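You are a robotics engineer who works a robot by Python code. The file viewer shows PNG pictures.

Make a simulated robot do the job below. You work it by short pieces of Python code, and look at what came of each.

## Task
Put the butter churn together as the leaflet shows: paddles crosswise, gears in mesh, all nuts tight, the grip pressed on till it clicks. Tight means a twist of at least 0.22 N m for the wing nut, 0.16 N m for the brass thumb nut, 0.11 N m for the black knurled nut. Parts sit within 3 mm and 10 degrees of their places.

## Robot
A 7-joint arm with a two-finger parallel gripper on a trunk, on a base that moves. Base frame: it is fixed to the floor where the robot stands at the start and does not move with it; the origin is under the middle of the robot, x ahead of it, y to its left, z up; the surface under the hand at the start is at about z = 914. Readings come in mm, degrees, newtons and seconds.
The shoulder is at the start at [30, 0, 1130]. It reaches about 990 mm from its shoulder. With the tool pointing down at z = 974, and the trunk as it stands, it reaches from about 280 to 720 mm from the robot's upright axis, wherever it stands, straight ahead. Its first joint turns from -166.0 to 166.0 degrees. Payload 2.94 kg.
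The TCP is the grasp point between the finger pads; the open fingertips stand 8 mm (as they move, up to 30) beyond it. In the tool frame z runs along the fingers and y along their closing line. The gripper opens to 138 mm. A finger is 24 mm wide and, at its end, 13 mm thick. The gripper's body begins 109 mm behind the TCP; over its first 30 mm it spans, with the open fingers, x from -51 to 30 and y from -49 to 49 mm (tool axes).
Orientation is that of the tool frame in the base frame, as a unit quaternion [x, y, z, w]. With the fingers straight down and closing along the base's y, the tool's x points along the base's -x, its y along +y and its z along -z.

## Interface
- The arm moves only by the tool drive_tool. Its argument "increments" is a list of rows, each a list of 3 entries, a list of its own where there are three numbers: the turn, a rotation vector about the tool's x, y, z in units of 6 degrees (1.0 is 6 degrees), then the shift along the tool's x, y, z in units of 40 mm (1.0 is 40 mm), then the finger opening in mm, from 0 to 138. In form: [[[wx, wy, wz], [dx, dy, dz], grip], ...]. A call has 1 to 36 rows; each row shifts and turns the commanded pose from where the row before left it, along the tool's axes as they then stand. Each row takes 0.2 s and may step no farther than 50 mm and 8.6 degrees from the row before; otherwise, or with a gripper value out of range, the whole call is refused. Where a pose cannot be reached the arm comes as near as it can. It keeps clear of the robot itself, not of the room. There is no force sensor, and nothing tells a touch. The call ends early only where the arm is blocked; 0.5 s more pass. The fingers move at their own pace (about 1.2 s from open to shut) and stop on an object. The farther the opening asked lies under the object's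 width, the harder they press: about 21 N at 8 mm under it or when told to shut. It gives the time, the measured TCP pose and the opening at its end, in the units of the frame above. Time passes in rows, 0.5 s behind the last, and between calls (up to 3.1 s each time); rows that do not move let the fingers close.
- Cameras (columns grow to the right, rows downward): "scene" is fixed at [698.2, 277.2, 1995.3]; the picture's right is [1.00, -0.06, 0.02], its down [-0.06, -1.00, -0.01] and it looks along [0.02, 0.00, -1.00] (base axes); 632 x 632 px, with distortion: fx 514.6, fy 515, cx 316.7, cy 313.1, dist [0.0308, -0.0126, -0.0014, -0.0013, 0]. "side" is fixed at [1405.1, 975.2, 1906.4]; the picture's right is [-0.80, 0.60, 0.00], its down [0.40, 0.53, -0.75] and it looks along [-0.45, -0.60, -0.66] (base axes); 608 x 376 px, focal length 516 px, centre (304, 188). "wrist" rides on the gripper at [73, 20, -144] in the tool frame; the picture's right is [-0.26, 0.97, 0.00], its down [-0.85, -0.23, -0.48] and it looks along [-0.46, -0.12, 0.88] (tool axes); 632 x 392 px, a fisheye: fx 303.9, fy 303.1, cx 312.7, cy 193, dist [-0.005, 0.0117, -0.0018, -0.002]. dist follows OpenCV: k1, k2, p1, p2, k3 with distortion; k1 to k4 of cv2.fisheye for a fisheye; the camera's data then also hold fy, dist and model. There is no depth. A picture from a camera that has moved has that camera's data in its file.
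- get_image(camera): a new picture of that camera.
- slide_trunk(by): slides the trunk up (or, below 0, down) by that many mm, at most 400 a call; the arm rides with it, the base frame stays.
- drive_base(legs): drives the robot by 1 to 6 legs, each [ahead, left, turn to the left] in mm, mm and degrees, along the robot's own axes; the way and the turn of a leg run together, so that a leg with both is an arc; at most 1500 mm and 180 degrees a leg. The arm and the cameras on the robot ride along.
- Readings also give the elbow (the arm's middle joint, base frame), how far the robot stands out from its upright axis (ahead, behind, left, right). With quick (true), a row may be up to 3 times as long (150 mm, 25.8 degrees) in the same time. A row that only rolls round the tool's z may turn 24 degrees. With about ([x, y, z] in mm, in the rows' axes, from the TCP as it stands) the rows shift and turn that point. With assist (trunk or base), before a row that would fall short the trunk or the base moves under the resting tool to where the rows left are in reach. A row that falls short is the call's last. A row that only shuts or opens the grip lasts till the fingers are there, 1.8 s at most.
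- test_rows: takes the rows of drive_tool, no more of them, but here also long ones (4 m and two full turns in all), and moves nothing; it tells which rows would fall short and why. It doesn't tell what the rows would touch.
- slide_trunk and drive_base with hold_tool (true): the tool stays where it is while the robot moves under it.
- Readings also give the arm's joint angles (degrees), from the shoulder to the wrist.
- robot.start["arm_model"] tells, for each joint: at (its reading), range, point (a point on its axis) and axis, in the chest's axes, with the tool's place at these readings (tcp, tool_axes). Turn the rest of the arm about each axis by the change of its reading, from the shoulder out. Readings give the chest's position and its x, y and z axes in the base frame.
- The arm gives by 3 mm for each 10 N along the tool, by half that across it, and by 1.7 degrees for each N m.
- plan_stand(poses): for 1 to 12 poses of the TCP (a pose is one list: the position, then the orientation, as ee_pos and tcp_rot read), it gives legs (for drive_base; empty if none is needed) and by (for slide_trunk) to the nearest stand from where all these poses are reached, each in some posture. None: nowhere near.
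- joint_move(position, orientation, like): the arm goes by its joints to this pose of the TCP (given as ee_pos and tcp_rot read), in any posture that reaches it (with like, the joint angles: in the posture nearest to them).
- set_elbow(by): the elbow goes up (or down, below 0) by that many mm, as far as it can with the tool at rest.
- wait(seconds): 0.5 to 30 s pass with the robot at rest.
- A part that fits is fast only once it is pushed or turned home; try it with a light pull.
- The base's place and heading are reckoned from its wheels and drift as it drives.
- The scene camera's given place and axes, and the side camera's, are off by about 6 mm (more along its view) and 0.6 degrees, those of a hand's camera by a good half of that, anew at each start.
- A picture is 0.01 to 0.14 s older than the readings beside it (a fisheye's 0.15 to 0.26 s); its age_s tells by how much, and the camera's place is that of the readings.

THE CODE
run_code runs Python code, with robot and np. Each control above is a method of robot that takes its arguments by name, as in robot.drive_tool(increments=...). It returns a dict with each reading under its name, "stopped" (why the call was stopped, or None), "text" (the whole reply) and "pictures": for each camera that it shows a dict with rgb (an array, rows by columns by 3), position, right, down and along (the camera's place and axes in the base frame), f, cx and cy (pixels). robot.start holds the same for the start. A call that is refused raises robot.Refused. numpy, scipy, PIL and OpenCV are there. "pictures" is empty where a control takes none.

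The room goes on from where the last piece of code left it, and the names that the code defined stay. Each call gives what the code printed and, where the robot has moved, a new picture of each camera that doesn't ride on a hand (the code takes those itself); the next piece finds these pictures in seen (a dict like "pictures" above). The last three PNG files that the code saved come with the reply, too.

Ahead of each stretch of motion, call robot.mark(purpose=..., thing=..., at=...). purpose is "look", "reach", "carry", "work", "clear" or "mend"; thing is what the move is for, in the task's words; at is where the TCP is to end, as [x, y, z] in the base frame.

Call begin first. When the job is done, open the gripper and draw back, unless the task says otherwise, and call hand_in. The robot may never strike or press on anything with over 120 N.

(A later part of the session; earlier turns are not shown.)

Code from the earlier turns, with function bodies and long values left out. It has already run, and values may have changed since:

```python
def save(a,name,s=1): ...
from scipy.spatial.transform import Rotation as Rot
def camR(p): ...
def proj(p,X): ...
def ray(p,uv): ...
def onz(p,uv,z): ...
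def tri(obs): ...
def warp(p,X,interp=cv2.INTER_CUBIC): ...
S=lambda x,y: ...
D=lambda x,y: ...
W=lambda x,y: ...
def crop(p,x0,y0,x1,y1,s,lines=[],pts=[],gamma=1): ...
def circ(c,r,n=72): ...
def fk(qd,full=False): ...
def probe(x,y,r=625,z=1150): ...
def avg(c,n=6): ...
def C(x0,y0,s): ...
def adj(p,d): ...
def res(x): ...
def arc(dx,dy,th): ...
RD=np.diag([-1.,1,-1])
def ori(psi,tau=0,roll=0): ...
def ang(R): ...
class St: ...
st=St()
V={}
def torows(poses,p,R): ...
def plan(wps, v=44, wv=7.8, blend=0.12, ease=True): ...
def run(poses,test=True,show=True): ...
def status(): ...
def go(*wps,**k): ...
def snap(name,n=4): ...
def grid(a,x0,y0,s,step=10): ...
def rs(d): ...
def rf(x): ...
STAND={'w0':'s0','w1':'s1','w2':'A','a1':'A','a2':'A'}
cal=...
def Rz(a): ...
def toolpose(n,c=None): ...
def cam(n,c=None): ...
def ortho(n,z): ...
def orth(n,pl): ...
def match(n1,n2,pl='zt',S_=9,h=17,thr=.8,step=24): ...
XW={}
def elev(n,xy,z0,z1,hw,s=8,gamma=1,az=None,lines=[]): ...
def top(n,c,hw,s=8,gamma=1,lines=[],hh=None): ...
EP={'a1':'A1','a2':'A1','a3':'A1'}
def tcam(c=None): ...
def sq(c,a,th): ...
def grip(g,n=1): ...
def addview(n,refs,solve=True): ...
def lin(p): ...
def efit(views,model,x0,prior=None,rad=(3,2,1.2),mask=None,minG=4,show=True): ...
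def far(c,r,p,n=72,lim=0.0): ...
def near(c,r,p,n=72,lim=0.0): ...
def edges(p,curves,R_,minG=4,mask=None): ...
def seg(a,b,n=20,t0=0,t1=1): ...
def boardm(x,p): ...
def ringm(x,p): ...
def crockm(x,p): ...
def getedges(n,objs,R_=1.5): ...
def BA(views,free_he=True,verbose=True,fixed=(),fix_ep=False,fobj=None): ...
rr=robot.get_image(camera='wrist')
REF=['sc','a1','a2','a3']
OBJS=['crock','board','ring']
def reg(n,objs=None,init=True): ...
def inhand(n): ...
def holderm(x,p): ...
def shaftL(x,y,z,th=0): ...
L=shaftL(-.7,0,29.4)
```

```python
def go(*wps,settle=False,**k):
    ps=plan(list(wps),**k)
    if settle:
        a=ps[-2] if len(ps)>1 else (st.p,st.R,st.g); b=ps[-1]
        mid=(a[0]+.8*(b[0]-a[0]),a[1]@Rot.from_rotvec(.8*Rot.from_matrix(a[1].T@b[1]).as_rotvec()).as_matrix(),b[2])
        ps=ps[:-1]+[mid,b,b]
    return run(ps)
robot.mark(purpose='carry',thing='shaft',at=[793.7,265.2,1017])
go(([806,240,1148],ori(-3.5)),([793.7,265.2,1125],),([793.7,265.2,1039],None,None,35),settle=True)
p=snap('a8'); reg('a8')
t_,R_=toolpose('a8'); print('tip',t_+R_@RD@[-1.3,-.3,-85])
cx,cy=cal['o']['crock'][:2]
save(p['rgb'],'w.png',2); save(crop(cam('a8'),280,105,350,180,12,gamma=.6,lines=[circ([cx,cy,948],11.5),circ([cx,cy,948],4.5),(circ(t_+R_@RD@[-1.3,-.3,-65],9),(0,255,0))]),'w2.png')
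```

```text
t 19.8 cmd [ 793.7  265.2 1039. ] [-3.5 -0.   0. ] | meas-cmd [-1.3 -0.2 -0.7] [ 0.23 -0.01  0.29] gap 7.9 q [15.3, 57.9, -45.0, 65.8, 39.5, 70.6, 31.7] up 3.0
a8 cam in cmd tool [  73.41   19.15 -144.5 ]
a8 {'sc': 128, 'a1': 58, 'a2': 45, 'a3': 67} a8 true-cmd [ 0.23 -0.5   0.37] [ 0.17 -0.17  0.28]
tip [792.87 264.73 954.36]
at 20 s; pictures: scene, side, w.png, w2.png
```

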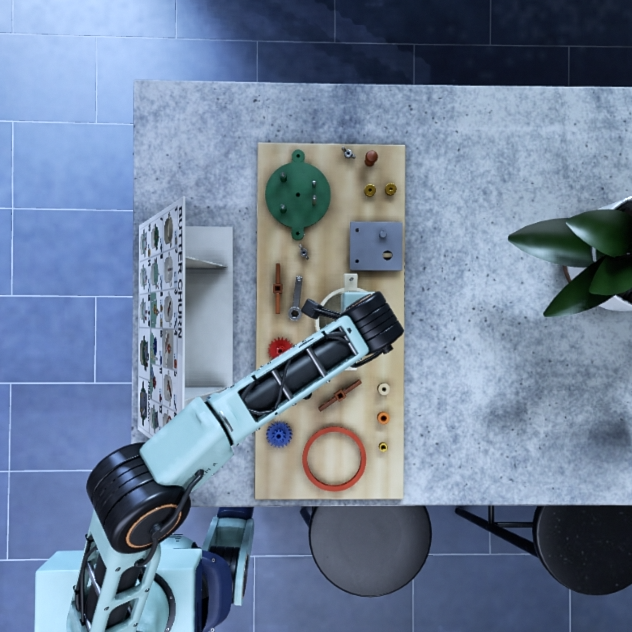

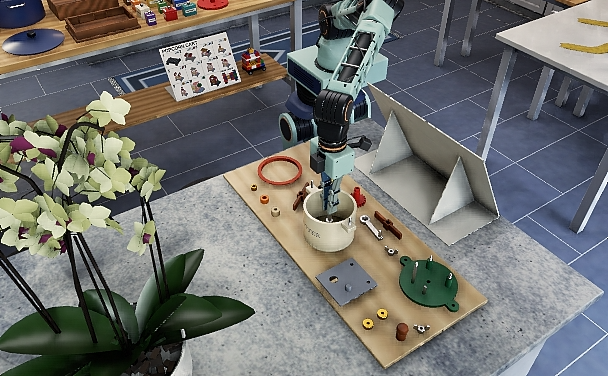

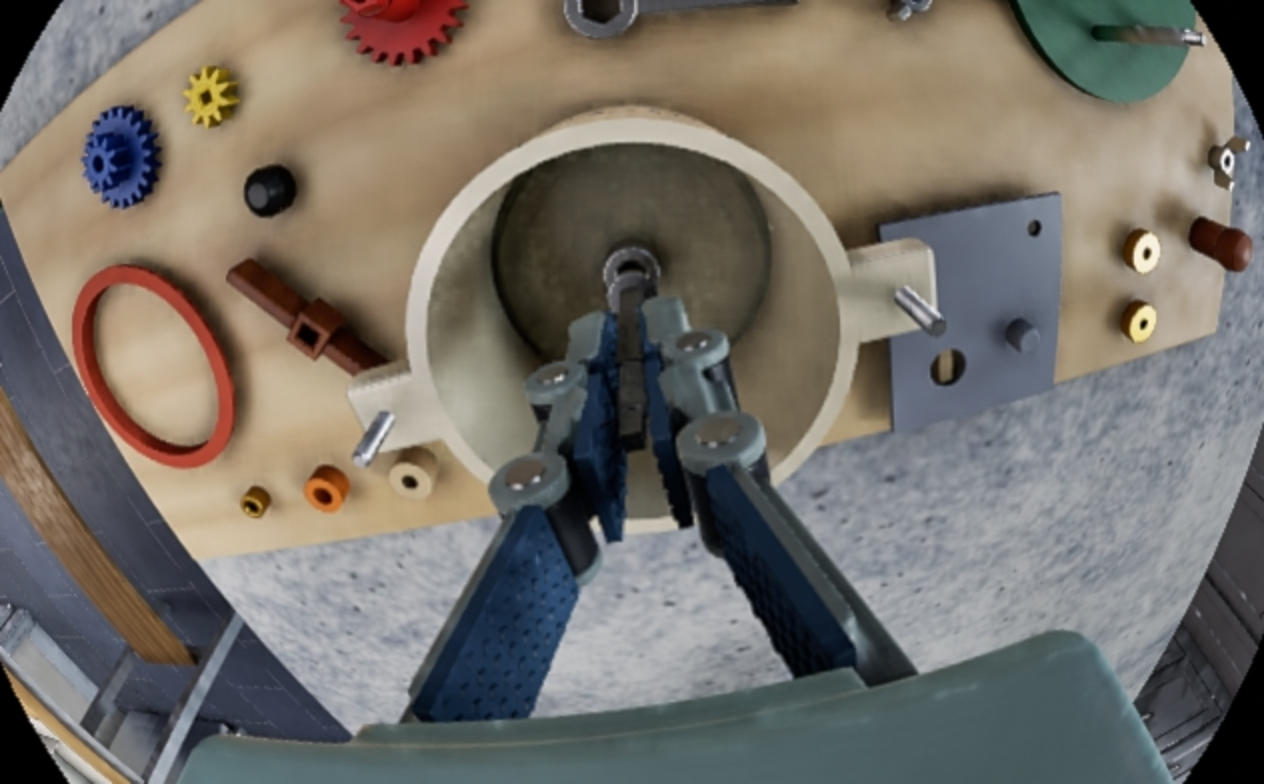

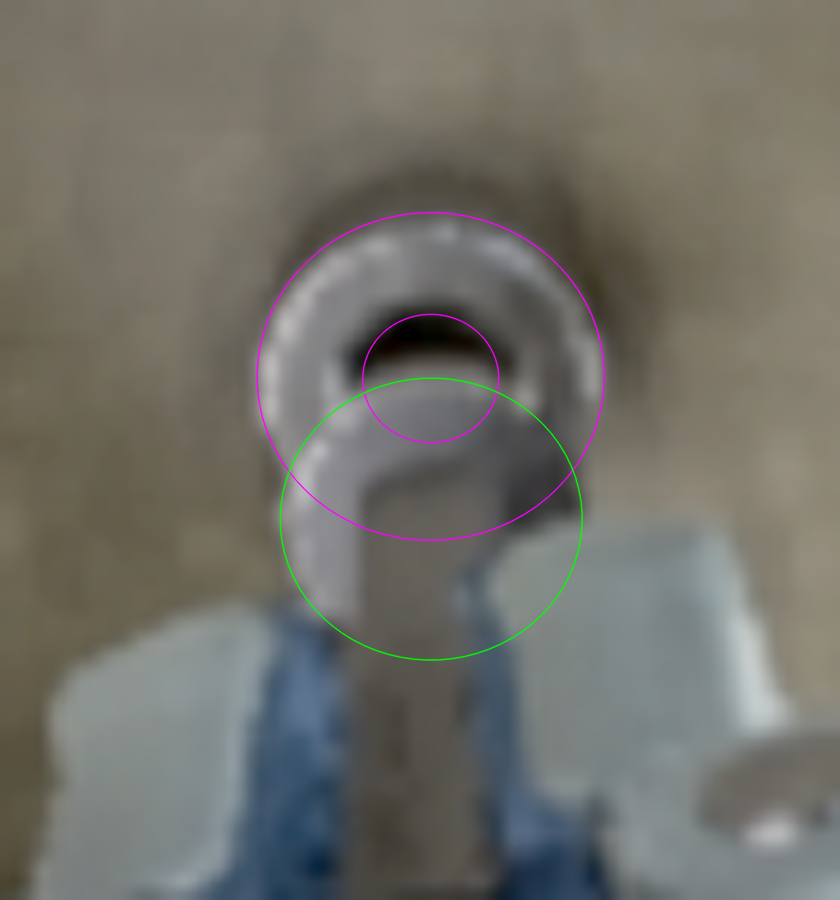

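```python
go(([793.35,265.45,1034],None,None,10),([793.35,265.45,1017],None,None,7),settle=True)
p=snap('a9'); reg('a9')
save(np.hstack([crop(inhand(n),285,105,350,235,8,gamma=.6,lines=shaftL(-1.3,-.3,29)) for n in['a8','a9']]),'w2.png')
```

```text
t 21.1 cmd [ 793.35  265.45 1017.  ] [-3.5 -0.   0. ] | meas-cmd [-1.65  0.65  0.8 ] [ 0.23 -0.01  0.29] gap 7.9 q [15.4, 59.3, -44.1, 66.6, 40.1, 68.4, 31.3] up 3.0
a9 cam in cmd tool [  73.38   19.51 -144.7 ]
a9 {'sc': 108, 'a1': 51, 'a2': 36, 'a3': 61} a9 true-cmd [ 0.08 -0.68  1.36] [ 0.2  -0.23  0.26]
at 21 s; pictures: scene, side, w2.png
```

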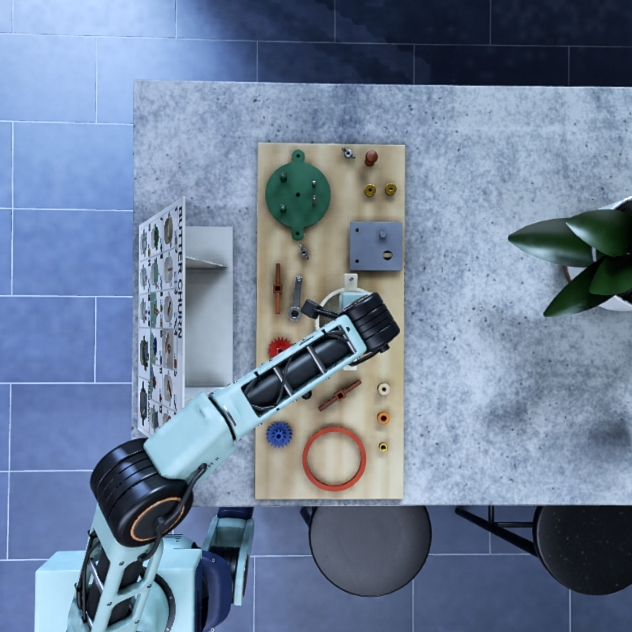

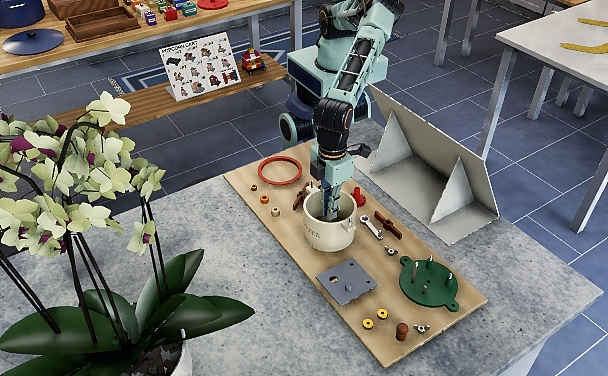

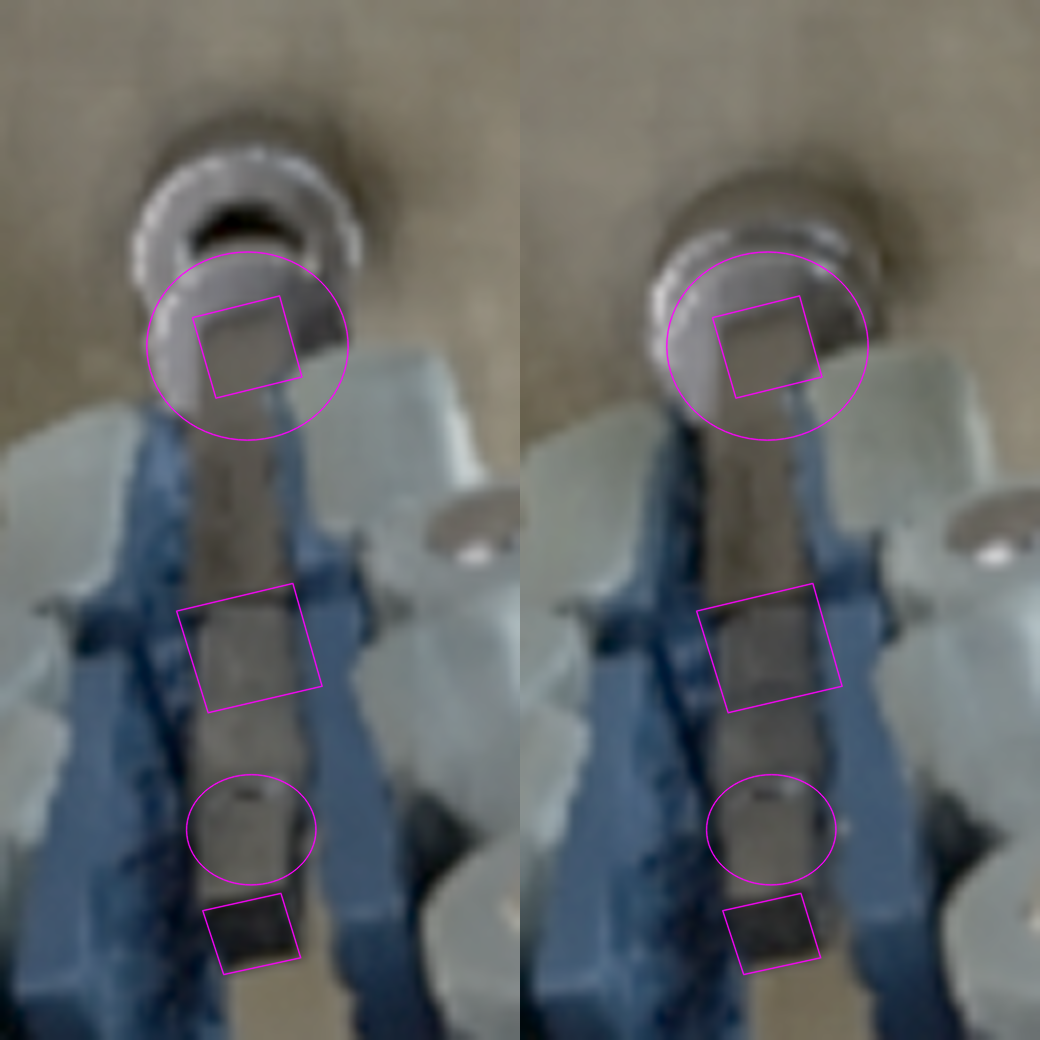

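```python
def box(c,lx,ly,th): return np.array(c,float)+(np.array([[1,1,0],[-1,1,0],[-1,-1,0],[1,-1,0],[1,1,0]])*[lx/2,ly/2,0])@Rz(th).T
def polyseg(L,n=10,t0=.15,t1=.85): return [seg(L[i],L[i+1],n,t0,t1) for i in range(len(L)-1)]
def facing(L,p,outward_far=True,n=10,t0=.12,t1=.88):
    # sides of a ccw top-face outline that are silhouettes (facing away from the camera), or for holes facing toward it
    out=[]
    for i in range(len(L)-1):
        d=L[i+1]-L[i]; nrm=np.array([d[1],-d[0]]); vis=(nrm@(p['position'][:2]-(L[i]+L[i+1])[:2]/2)<0)==outward_far
        out.append((seg(L[i],L[i+1],n,t0,t1),np.full(n,bool(vis))))
    return out
def padm(x,p):
    # x y ztop th hole hub thick len dzblade
    c=x[:3]; Q=Rz(x[3]); out=polyseg(sq(c,x[4],x[3]),8,.2,.8)
    for s in(1,-1): out+=facing(box(c+Q@[s*(x[7]/4+5),0,x[8]],x[7]/2-10,x[6],x[3]),p,n=14)
    return out
xpa=efit(['a2','a3','a4','a7','a8'],padm,[771.3,115.2,945,30,9.5,18,7.5,102,0],rad=(3,2,1.2,1.2))
def padL(x): return [sq(x[:3],x[4],x[3]),sq(x[:3],x[5],x[3]),box(x[:3]+[0,0,x[8]],x[7],x[6],x[3])]
save(np.vstack([np.hstack([top(n,xpa[:3],55,7,hh=38,gamma=.7,lines=padL(xpa)) for n in ns]) for ns in(['a2','a4'],['a7','a8'])]),'w.png')
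save(np.hstack([top(n,xpa[:3],16,16,gamma=.6) for n in ['a2','a3','a4']]),'w2.png')
```

```text
v0 c0 n8 med 0.34 mad 0.34;  v0 c1 n8 med -0.16 mad 0.16;  v0 c2 n8 med -0.75 mad 0.75;  v0 c3 n8 med -0.25 mad 0.50;  v0 c4 n12 med -0.34 mad 0.53;  v0 c7 n6 med -0.36 mad 0.62;  v0 c8 n14 med -0.09 mad 0.28;  v0 c11 n9 med -0.18 mad 0.18;  v1 c0 n8 med 0.34 mad 0.40;  v1 c1 n8 med 0.21 mad 0.21;  v1 c2 n6 med -0.81 mad 0.81;  v1 c3 n8 med 0.06 mad 0.19;  v1 c5 n2 med -0.97 mad 0.97;  v1 c6 n14 med -0.05 mad 0.07;  v1 c7 n14 med 0.02 mad 0.20;  v1 c10 n14 med 0.02 mad 0.08;  v2 c0 n8 med -0.28 mad 0.28;  v2 c1 n8 med 0.21 mad 0.21;  v2 c2 n4 med -0.44 mad 0.50;  v2 c3 n8 med -0.19 mad 0.19;  v2 c5 n3 med -0.91 mad 0.91;  v2 c6 n14 med 0.01 mad 0.07;  v2 c7 n14 med 0.08 mad 0.20;  v2 c10 n11 med -0.17 mad 0.17;  v3 c0 n8 med 0.21 mad 0.21;  v3 c1 n8 med -0.29 mad 0.29;  v3 c2 n8 med -0.25 mad 0.25;  v3 c3 n8 med 0.13 mad 0.19;  v3 c5 n5 med 1.08 mad 1.08;  v3 c6 n14 med 0.14 mad 0.14;  v3 c7 n14 med 0.26 mad 0.26;  v3 c9 n14 med -0.41 mad 0.41;  v3 c10 n14 med 0.20 mad 0.20;  v4 c0 n8 med 0.09 mad 0.09;  v4 c1 n8 med 0.52 mad 0.52;  v4 c2 n8 med -0.69 mad 0.69;  v4 c3 n8 med 0.13 mad 0.13;  v4 c5 n8 med -0.41 mad 0.41;  v4 c6 n11 med -0.05 mad 0.07;  v4 c7 n13 med -0.05 mad 0.58;  v4 c9 n14 med -0.40 mad 0.40;  v4 c10 n14 med 0.08 mad 0.08;
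fit [771.   114.69 945.21  31.44  10.75  18.     7.53 104.05  -0.55] +- [0.04 0.04 0.17 0.04 0.07 8.33 0.08 0.15 0.2 ]
at 21 s; pictures: w.png, w2.png
```

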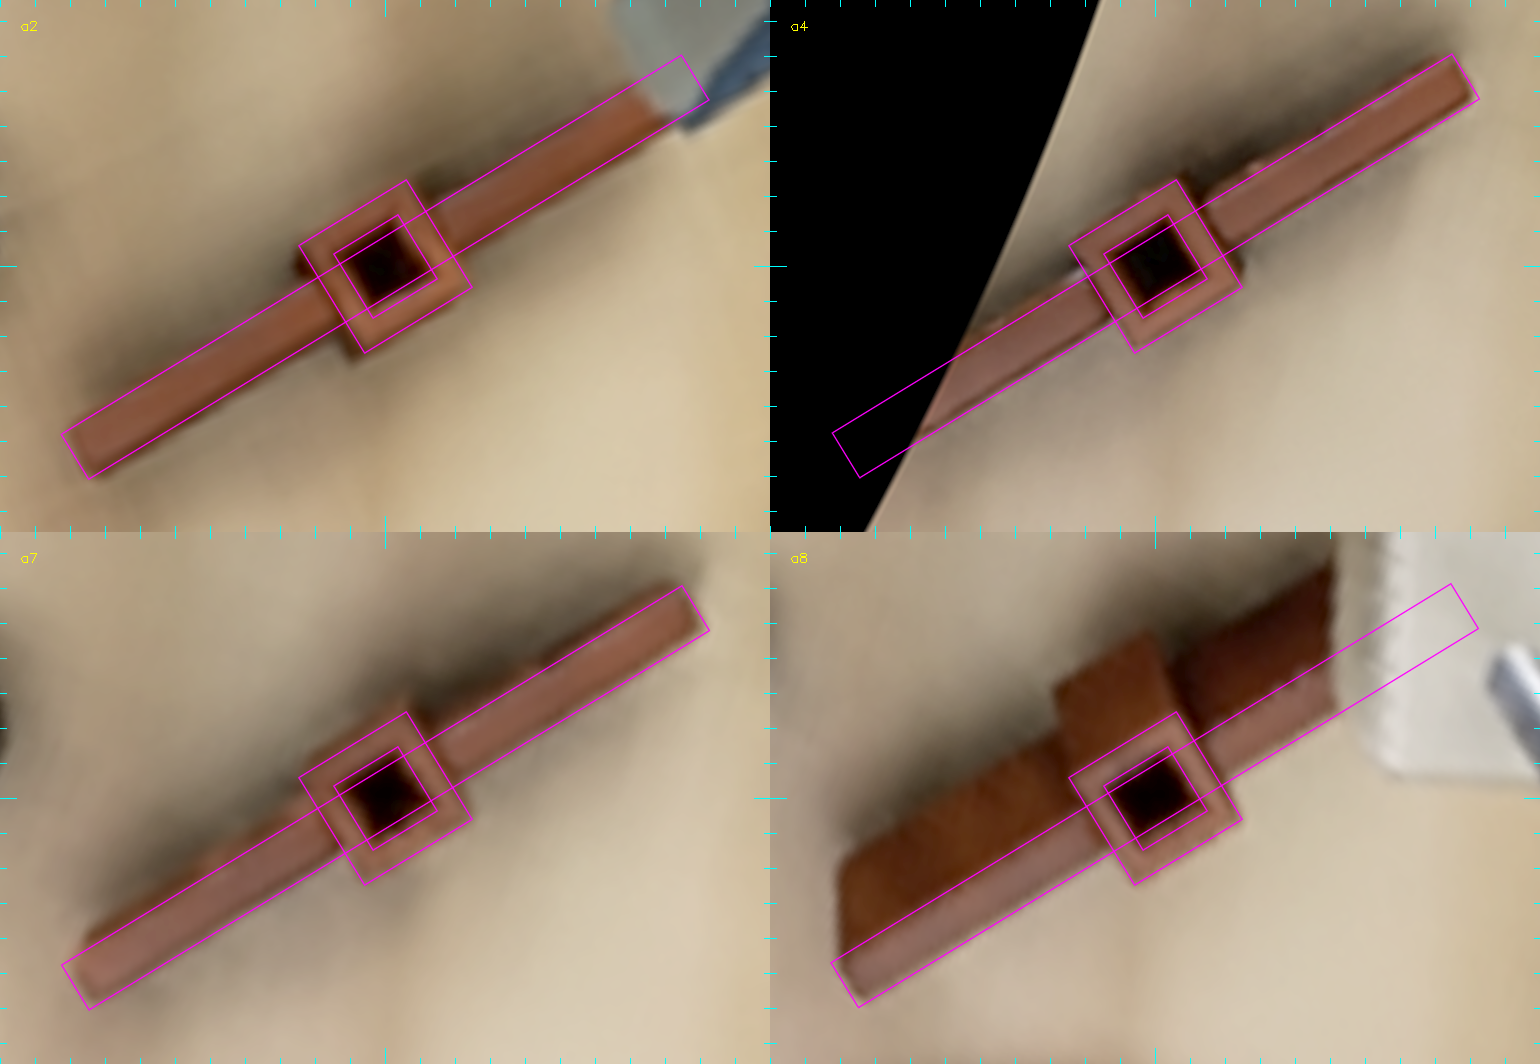

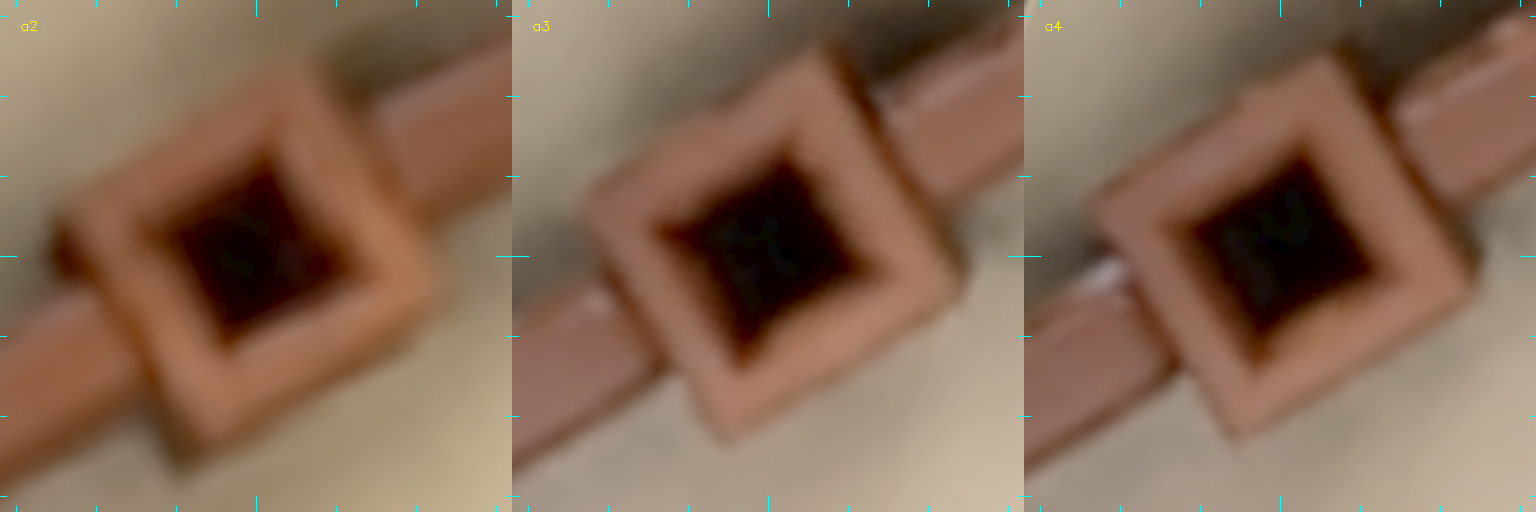

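```python
robot.mark(purpose='clear',thing='shaft',at=[793.4,265.4,1090])
grip(30)
robot.mark(purpose='reach',thing='first paddle',at=[770.7,115,959])
go(([793.35,265.45,1085],),([788,235,1100],ori(5)),([772,130,1090],ori(31.4)),([770.7,115,1060],),([770.7,115,985],),([770.7,115,959],None,None,18))
p=snap('b0')
grip(0)
robot.mark(purpose='carry',thing='first paddle',at=[792.4,265,990])
go(([770.7,115,985],None,None,25),([770.7,115,1085],),([780,170,1112],ori(17)),([792.4,255,1108],ori(-3.3)),([792.4,265,1098],),settle=True)
p=snap('b1'); OBJS=['crock','board','ring']; reg('b1')
save(p['rgb'],'w.png',2); save(crop(p,270,95,365,235,8,gamma=.6),'w2.png')
```

```text
t 21.9 cmd [ 793.35  265.45 1017.  ] [-3.5 -0.   0. ] | meas-cmd [-0.75  1.35 -0.2 ] [ 0.23 -0.01  0.29] gap 30.1 q [15.4, 59.5, -44.0, 66.4, 40.1, 68.4, 31.4] up 3.0
t 24.6 cmd [770.7 115.  959. ] [31.4 -0.   0. ] | meas-cmd [-0.1  1.  -1.4] [-0.03  0.11  0.18] gap 30.1 q [20.4, 46.8, -36.2, 100.3, 37.4, 45.5, -19.9] up 3.0
b0 cam in cmd tool [  72.52   19.19 -143.4 ]
t 25.1 cmd [770.7 115.  959. ] [31.4 -0.   0. ] | meas-cmd [-0.2  0.5 -0.7] [-0.03  0.11  0.18] gap 18.3 q [20.3, 46.7, -36.3, 100.3, 37.3, 45.6, -19.8] up 3.0
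t 27.7 cmd [ 792.4  265.  1098. ] [-3.3 -0.   0. ] | meas-cmd [-1.   1.4  0.2] [0.35 0.33 0.21] gap 18.3 q [15.2, 54.7, -47.5, 62.0, 38.4, 77.6, 32.8] up 3.0
b1 cam in cmd tool [  72.85   19.64 -145.3 ]
b1 {'sc': 182, 'a1': 63, 'a2': 58, 'a3': 68} b1 true-cmd [-0.28 -0.78  1.68] [0.2  0.17 0.25]
at 28 s; pictures: scene, side, w.png, w2.png
```

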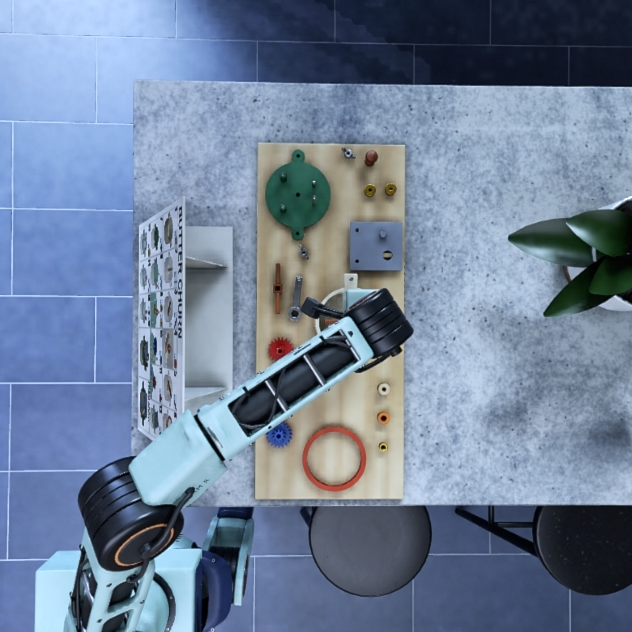

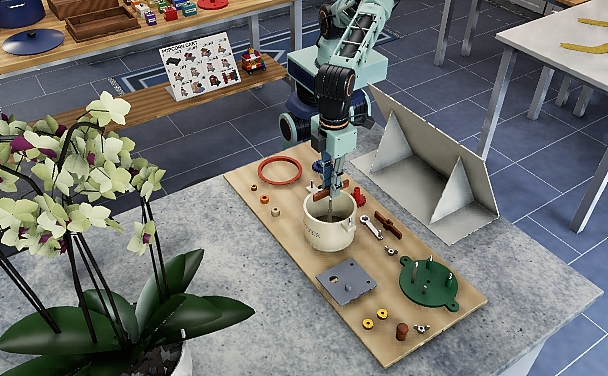

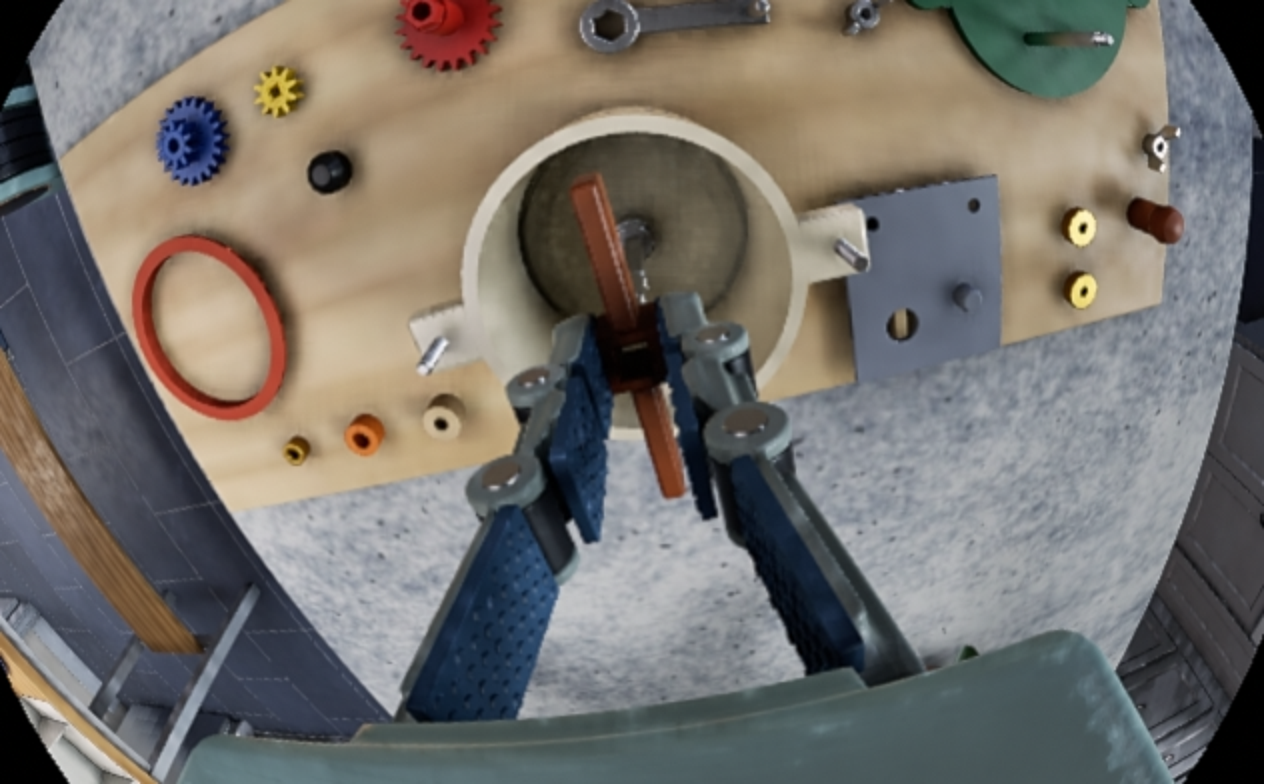

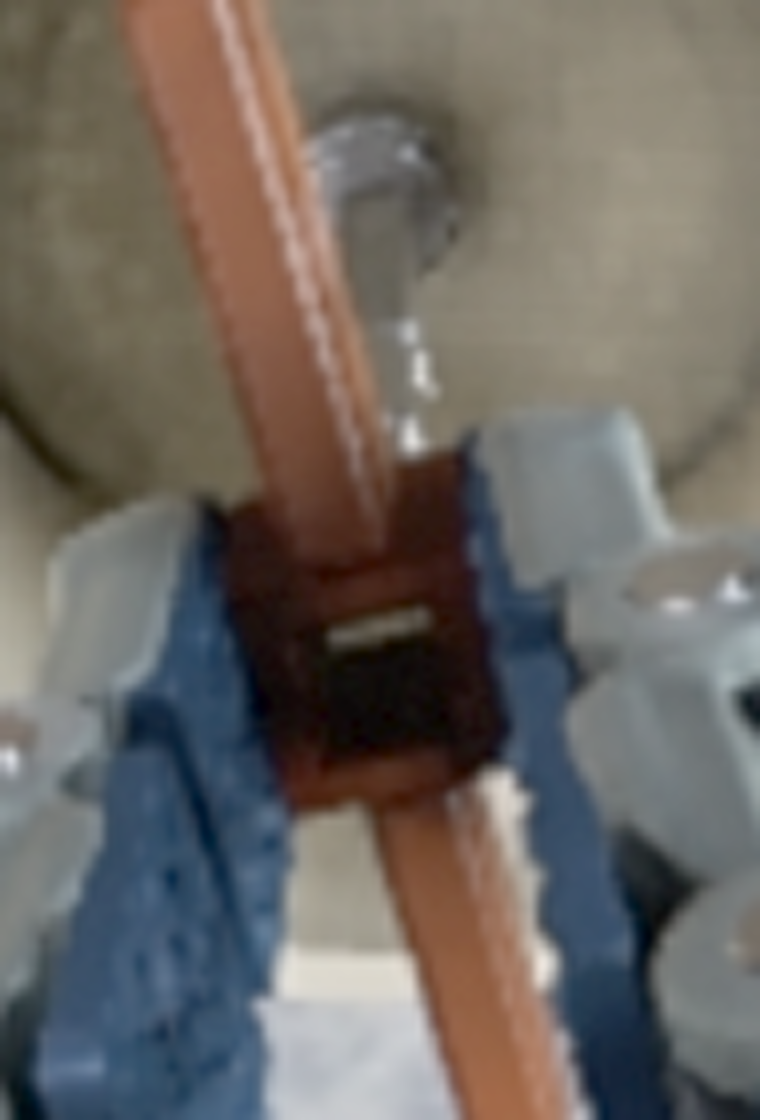

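```python
def H2W(n,X):
    t_,R_=toolpose(n); return np.asarray(X,float)@(R_@RD).T+t_
xp=efit([inhand('b1')],padm,[0,0,-13,0,10.75,18,7.53,104.05,-.55],prior=[3,3,1.5,3,.1,.1,.1,.05,.05],rad=(3,2,1.2))
print('bottom of hole',H2W('b1',xp[:3]-[0,0,22.5]),'top',H2W('b1',xp[:3]))
Ls=shaftL(cx,cy,1047.3,-3.3)
V['sd1']=avg('side',3)
save(np.hstack([crop(cam('b1'),280,80,350,255,6,gamma=.6,lines=Ls+[(H2W('b1',l),(0,255,0)) for l in padL(xp)]),elev('b1',[cx,cy],935,1066.25,20,8,gamma=.7)[:1050],elev('sd1',[cx,cy],980,1111.25,30,8)[:1050]]),'w2.png')
```

```text
v0 c1 n6 med 0.11 mad 0.11;  v0 c3 n5 med 0.50 mad 0.50;  v0 c6 n14 med 0.03 mad 0.16;  v0 c7 n14 med -0.25 mad 0.25;  v0 c10 n14 med -0.12 mad 0.57;
fit [  1.28   0.12 -16.35  -0.51  10.82  18.     7.53 104.04  -0.56] +- [0.24 0.08 0.43 0.06 0.08 0.08 0.08 0.04 0.04]
bottom of hole [ 793.29  264.41 1060.82] top [ 793.36  264.33 1083.32]
side noise 1.0829976316745982
at 28 s; pictures: w2.png
```

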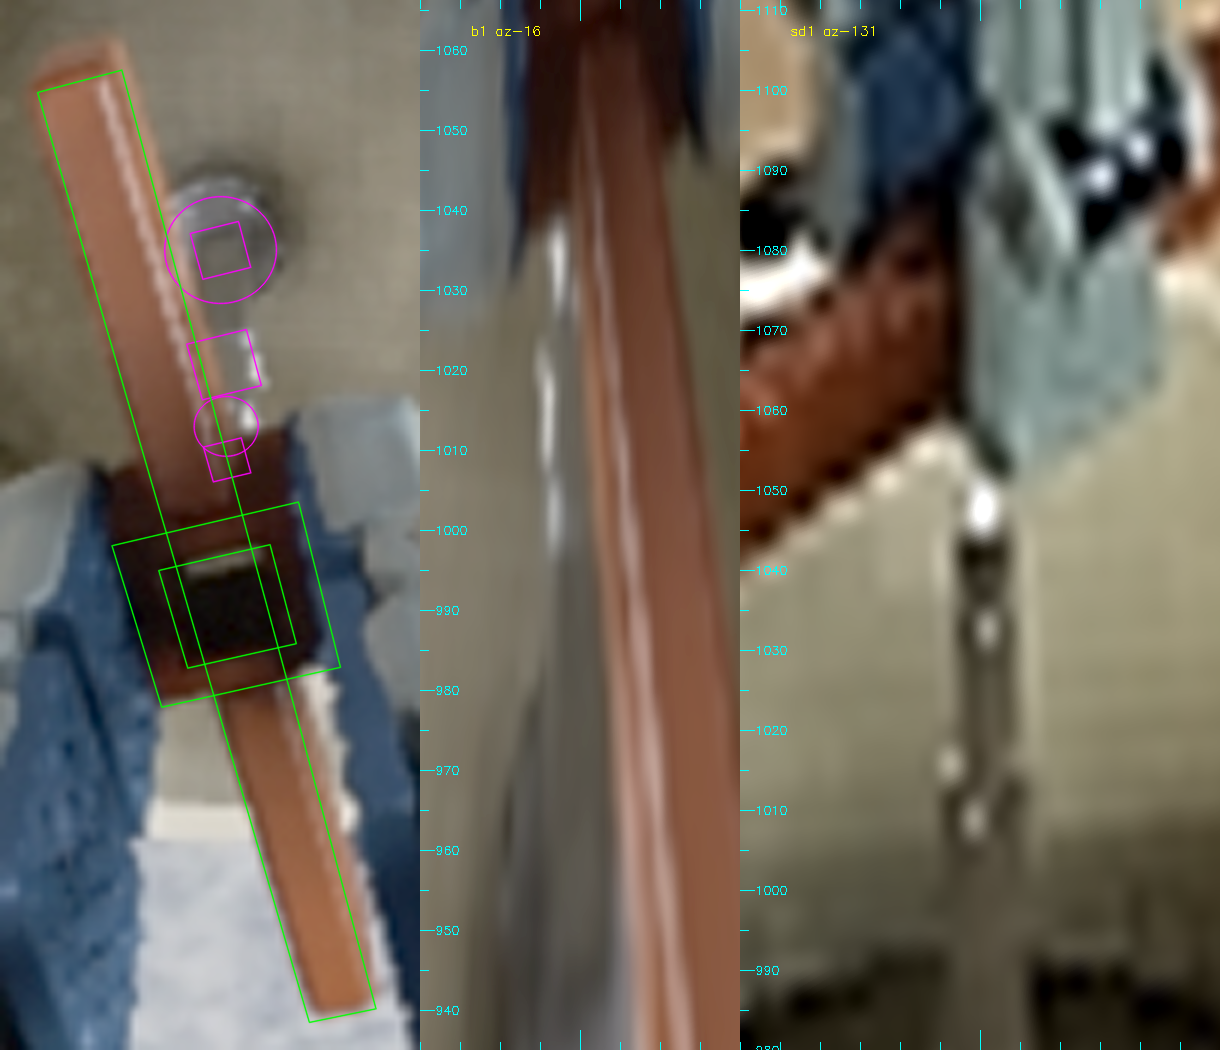

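```python
robot.mark(purpose='carry',thing='first paddle',at=[792.6,265.6,988])
go(([792.6,265.6,1086],ori(-3.3),None,12),([792.6,265.6,1038],None,None,9),settle=False)
p=snap('b2'); d=np.abs(V['b2']['rgb'][150:200,305:330].astype(float)-V['b1']['rgb'][150:200,305:330]).mean()
reg('b2')
save(np.hstack([crop(inhand(n),280,80,350,255,6,gamma=.6,lines=padL(xp)[:2]) for n in['b1','b2']]),'w2.png')
```

```text
t 29.6 cmd [ 792.6  265.6 1038. ] [-3.3 -0.   0. ] | meas-cmd [-0.5 -0.2  0.4] [0.24 0.22 0.21] gap 18.3 q [15.1, 58.1, -45.2, 65.8, 39.9, 70.8, 31.6] up 3.0
b2 cam in cmd tool [  73.6    18.79 -144.8 ]
b2 {'sc': 125, 'a1': 50, 'a2': 51, 'a3': 65} b2 true-cmd [ 0.41 -0.7   1.48] [ 0.18 -0.02  0.04]
at 30 s; pictures: scene, side, w2.png
```

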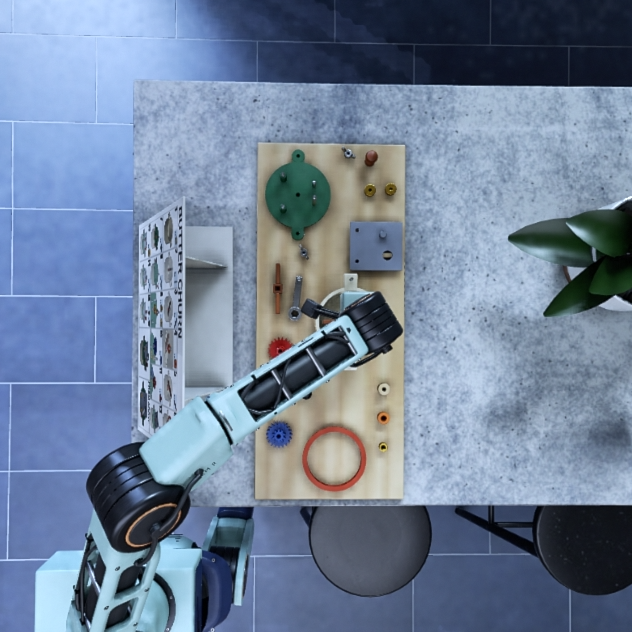

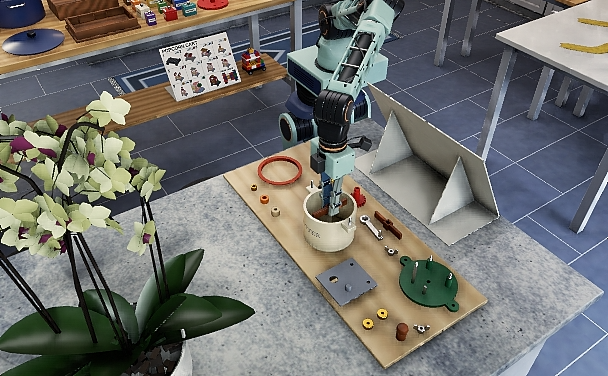

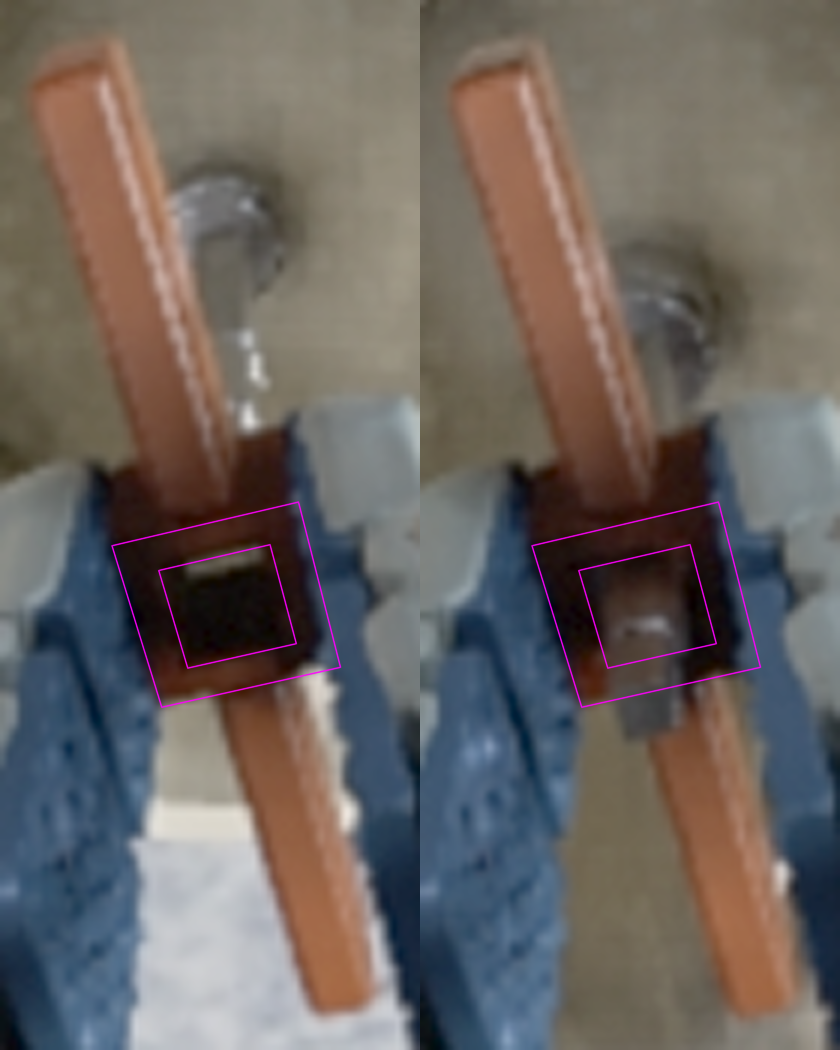

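```python
go(([792.4,265.6,1000],None,None,18),([792.4,265.6,988],None,None,8),settle=True)
p=snap('b3'); reg('b3')
def tubem(x,p): return [far(x[:3],x[3],p,48,-.15),circ(x[:3],x[4],32)]
xo=efit(['a3','a4','a7','a8','a9','b1'],tubem,[858.4,63.2,939.5,12.3,6])
xbu=efit(['a2','a3','a4','a7','a8','b1'],tubem,[855.7,3.1,935,8,4.3])
save(np.vstack([np.hstack([top(n,x[:3],20,9,gamma=.7,lines=[circ(x[:3],x[3]),circ(x[:3],x[4]),circ([x[0],x[1],924],x[3])]) for n in ['a3','a4','a7','a9']]) for x in(xo,xbu)]),'w.png')
save(np.hstack([crop(inhand(n),280,80,350,255,6,gamma=.6,lines=padL(xp)[:2]) for n in['b1','b3']]),'w2.png')
```

```text
t 31.1 cmd [792.4 265.6 988. ] [-3.3 -0.   0. ] | meas-cmd [ 0.2  1.3 -0.1] [0.23 0.11 0.21] gap 18.3 q [15.1, 62.0, -44.5, 67.2, 42.7, 66.3, 30.1] up 3.0
b3 cam in cmd tool [  72.64   19.45 -144.7 ]
b3 {'sc': 73, 'a1': 40, 'a2': 24, 'a3': 45} b3 true-cmd [ 0.23 -0.18  1.44] [ 0.23 -0.08  0.06]
  v0 c0 n25 med -0.07 mad 0.18;  v0 c1 n33 med 0.07 mad 0.08;  v1 c0 n27 med -0.07 mad 0.16;  v1 c1 n33 med 0.11 mad 0.17;  v2 c0 n27 med 0.06 mad 0.30;  v2 c1 n33 med -0.06 mad 0.09;  v3 c0 n27 med -0.05 mad 0.18;  v3 c1 n33 med -0.15 mad 0.15;  v4 c0 n27 med -0.05 mad 0.18;  v4 c1 n33 med -0.07 mad 0.10;  v5 c0 n27 med -0.06 mad 0.19;  v5 c1 n33 med -0.18 mad 0.18;
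fit [858.    63.24 940.17  12.11   6.09] +- [0.05 0.07 0.12 0.04 0.03]
  v0 c0 n19 med -0.04 mad 0.16;  v0 c1 n24 med 0.11 mad 0.17;  v1 c0 n27 med 0.05 mad 0.08;  v1 c1 n33 med 0.06 mad 0.10;  v2 c0 n24 med 0.17 mad 0.18;  v2 c1 n32 med 0.07 mad 0.15;  v3 c0 n25 med -0.32 mad 0.32;  v3 c1 n32 med -0.29 mad 0.32;  v4 c0 n24 med -0.15 mad 0.41;  v4 c1 n31 med -0.44 mad 0.46;  v5 c0 n27 med -0.29 mad 0.29;  v5 c1 n33 med -0.33 mad 0.43;
fit [854.64   2.05 935.79   5.24   5.26] +- [0.09 0.15 0.24 0.07 0.04]
at 31 s; pictures: scene, side, w.png, w2.png
```

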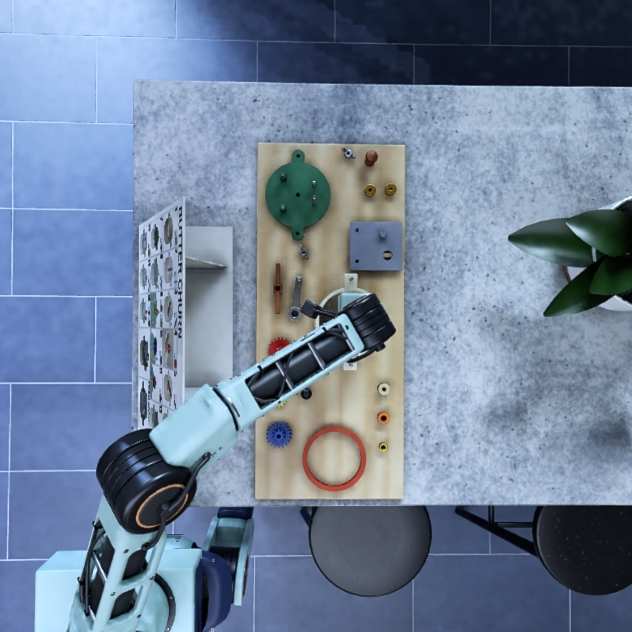

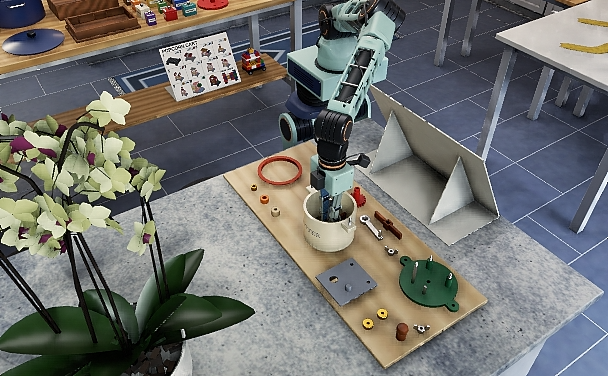

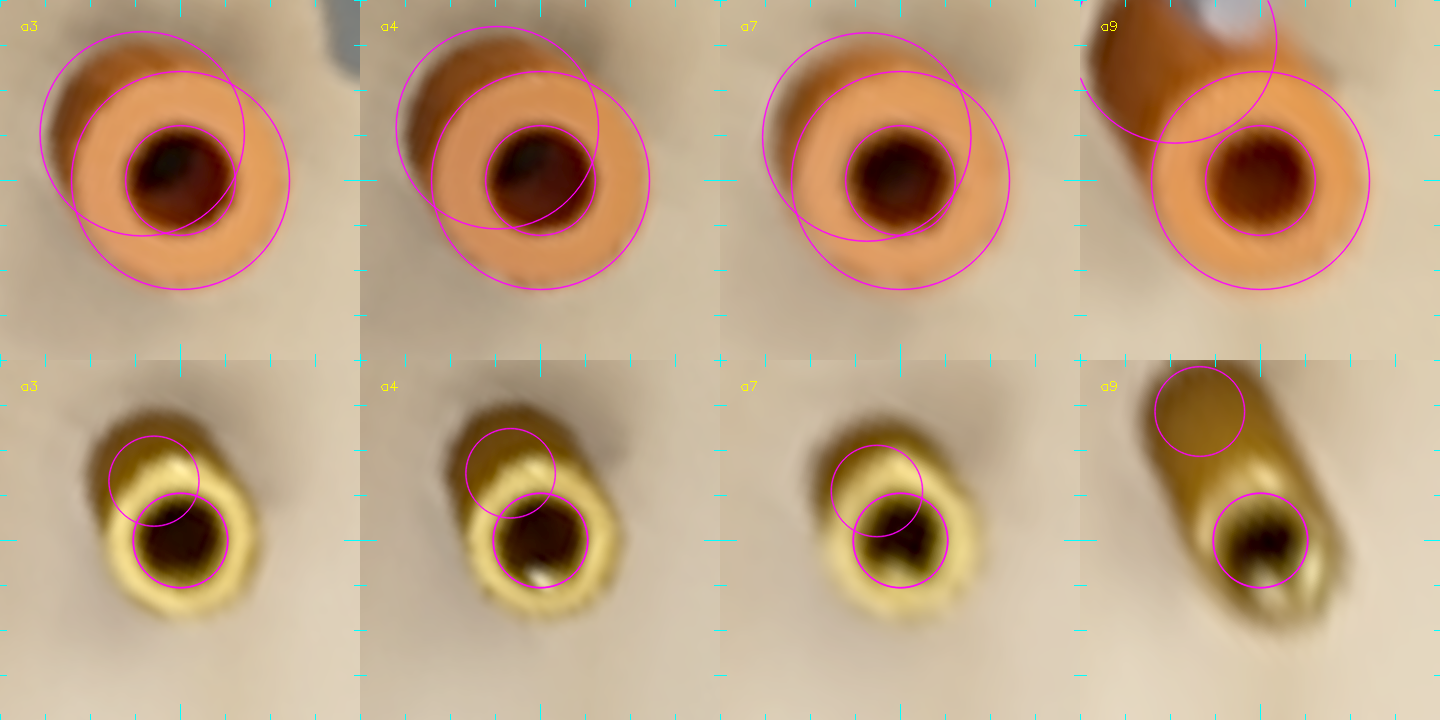

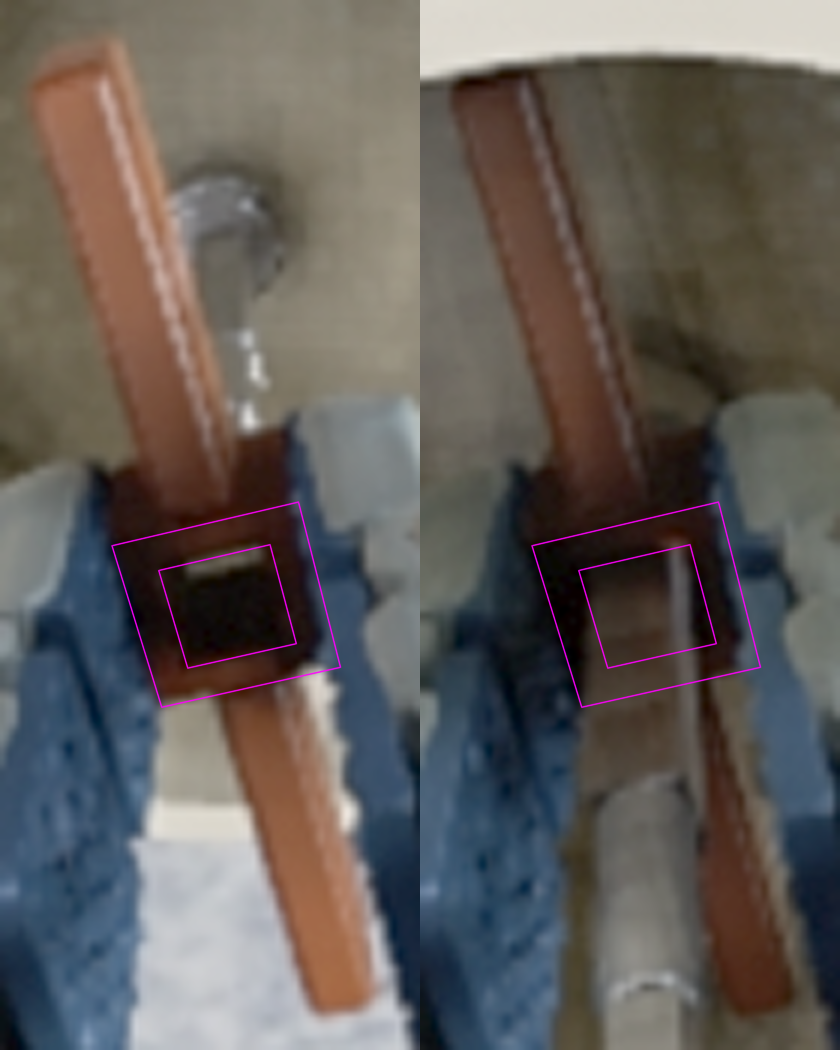

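```python
robot.mark(purpose='clear',thing='first paddle',at=[792.4,265.6,1090])
go(([792.4,265.6,986],None,30),([792.4,265.6,986],None,30)); 
robot.mark(purpose='reach',thing='orange spacer',at=[858,63.2,959])
go(([792.4,265.6,1085],None,36),([802,236,1100],ori(3)),([850,90,1085],ori(28)),([858,63.2,1040],ori(30)),([858,63.2,985],),([858,63.2,959],None,None,18))
p=snap('c0')
grip(0)
robot.mark(purpose='carry',thing='orange spacer',at=[792.4,265,1005])
go(([858,63.2,985],None,None,25),([850,90,1070],ori(33)),([825,170,1108],ori(45)),([795,255,1104],ori(60)),([792.4,265.4,1092],),settle=True)
p=snap('c1'); reg('c1')
xs_=efit([inhand('c1')],tubem,[0,0,-18.8,12.1,6.1],prior=[3,3,1,.1,.1],rad=(3,2,1.2))
print('hole',H2W('c1',xs_[:3]-[0,0,14]))
save(p['rgb'],'w.png',2); save(crop(cam('c1'),270,95,365,235,8,gamma=.6,lines=shaftL(cx,cy,1047.3,-3.3)+[(H2W('c1',circ(xs_[:3],r_)),(0,255,0)) for r_ in xs_[3:]]),'w2.png')
```

```text
t 31.8 cmd [792.4 265.6 986. ] [-3.3 -0.   0. ] | meas-cmd [0.9 1.2 0.1] [0.23 0.11 0.21] gap 29.5 q [15.2, 62.2, -44.4, 67.3, 42.8, 66.1, 30.0] up 3.0
t 34.7 cmd [858.   63.2 959. ] [30. -0.  0.] | meas-cmd [-0.8  1.  -1. ] [0.22 0.06 0.13] gap 35.6 q [32.0, 51.8, -37.2, 90.4, 38.0, 51.0, -26.5] up 3.0
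c0 cam in cmd tool [  73.39   19.28 -145.5 ]
t 35.4 cmd [858.   63.2 959. ] [30. -0.  0.] | meas-cmd [-0.8  1.  -1. ] [0.22 0.06 0.13] gap 23.9 q [32.0, 51.8, -37.2, 90.4, 38.0, 51.0, -26.5] up 3.0
t 37.7 cmd [ 792.4  265.4 1092. ] [60. -0.  0.] | meas-cmd [-1.6  2.   1. ] [ 0.06 -0.1   0.  ] gap 23.9 q [20.3, 51.2, -34.4, 62.5, 27.3, 73.4, -24.9] up 3.0
c1 cam in cmd tool [  73.37   20.68 -144.3 ]
c1 {'sc': 260, 'a1': 129, 'a2': 106, 'a3': 81} c1 true-cmd [ 1.05 -1.01  1.45] [-0.08 -0.21 -0.17]
  v0 c0 n27 med -0.13 mad 0.18;  v0 c1 n33 med 0.05 mad 0.16;
fit [ -0.07   0.2  -19.97  11.9    6.19] +- [0.31 0.08 0.66 0.06 0.04]
hole [ 793.37  264.38 1059.48]
at 38 s; pictures: scene, side, w.png, w2.png
```

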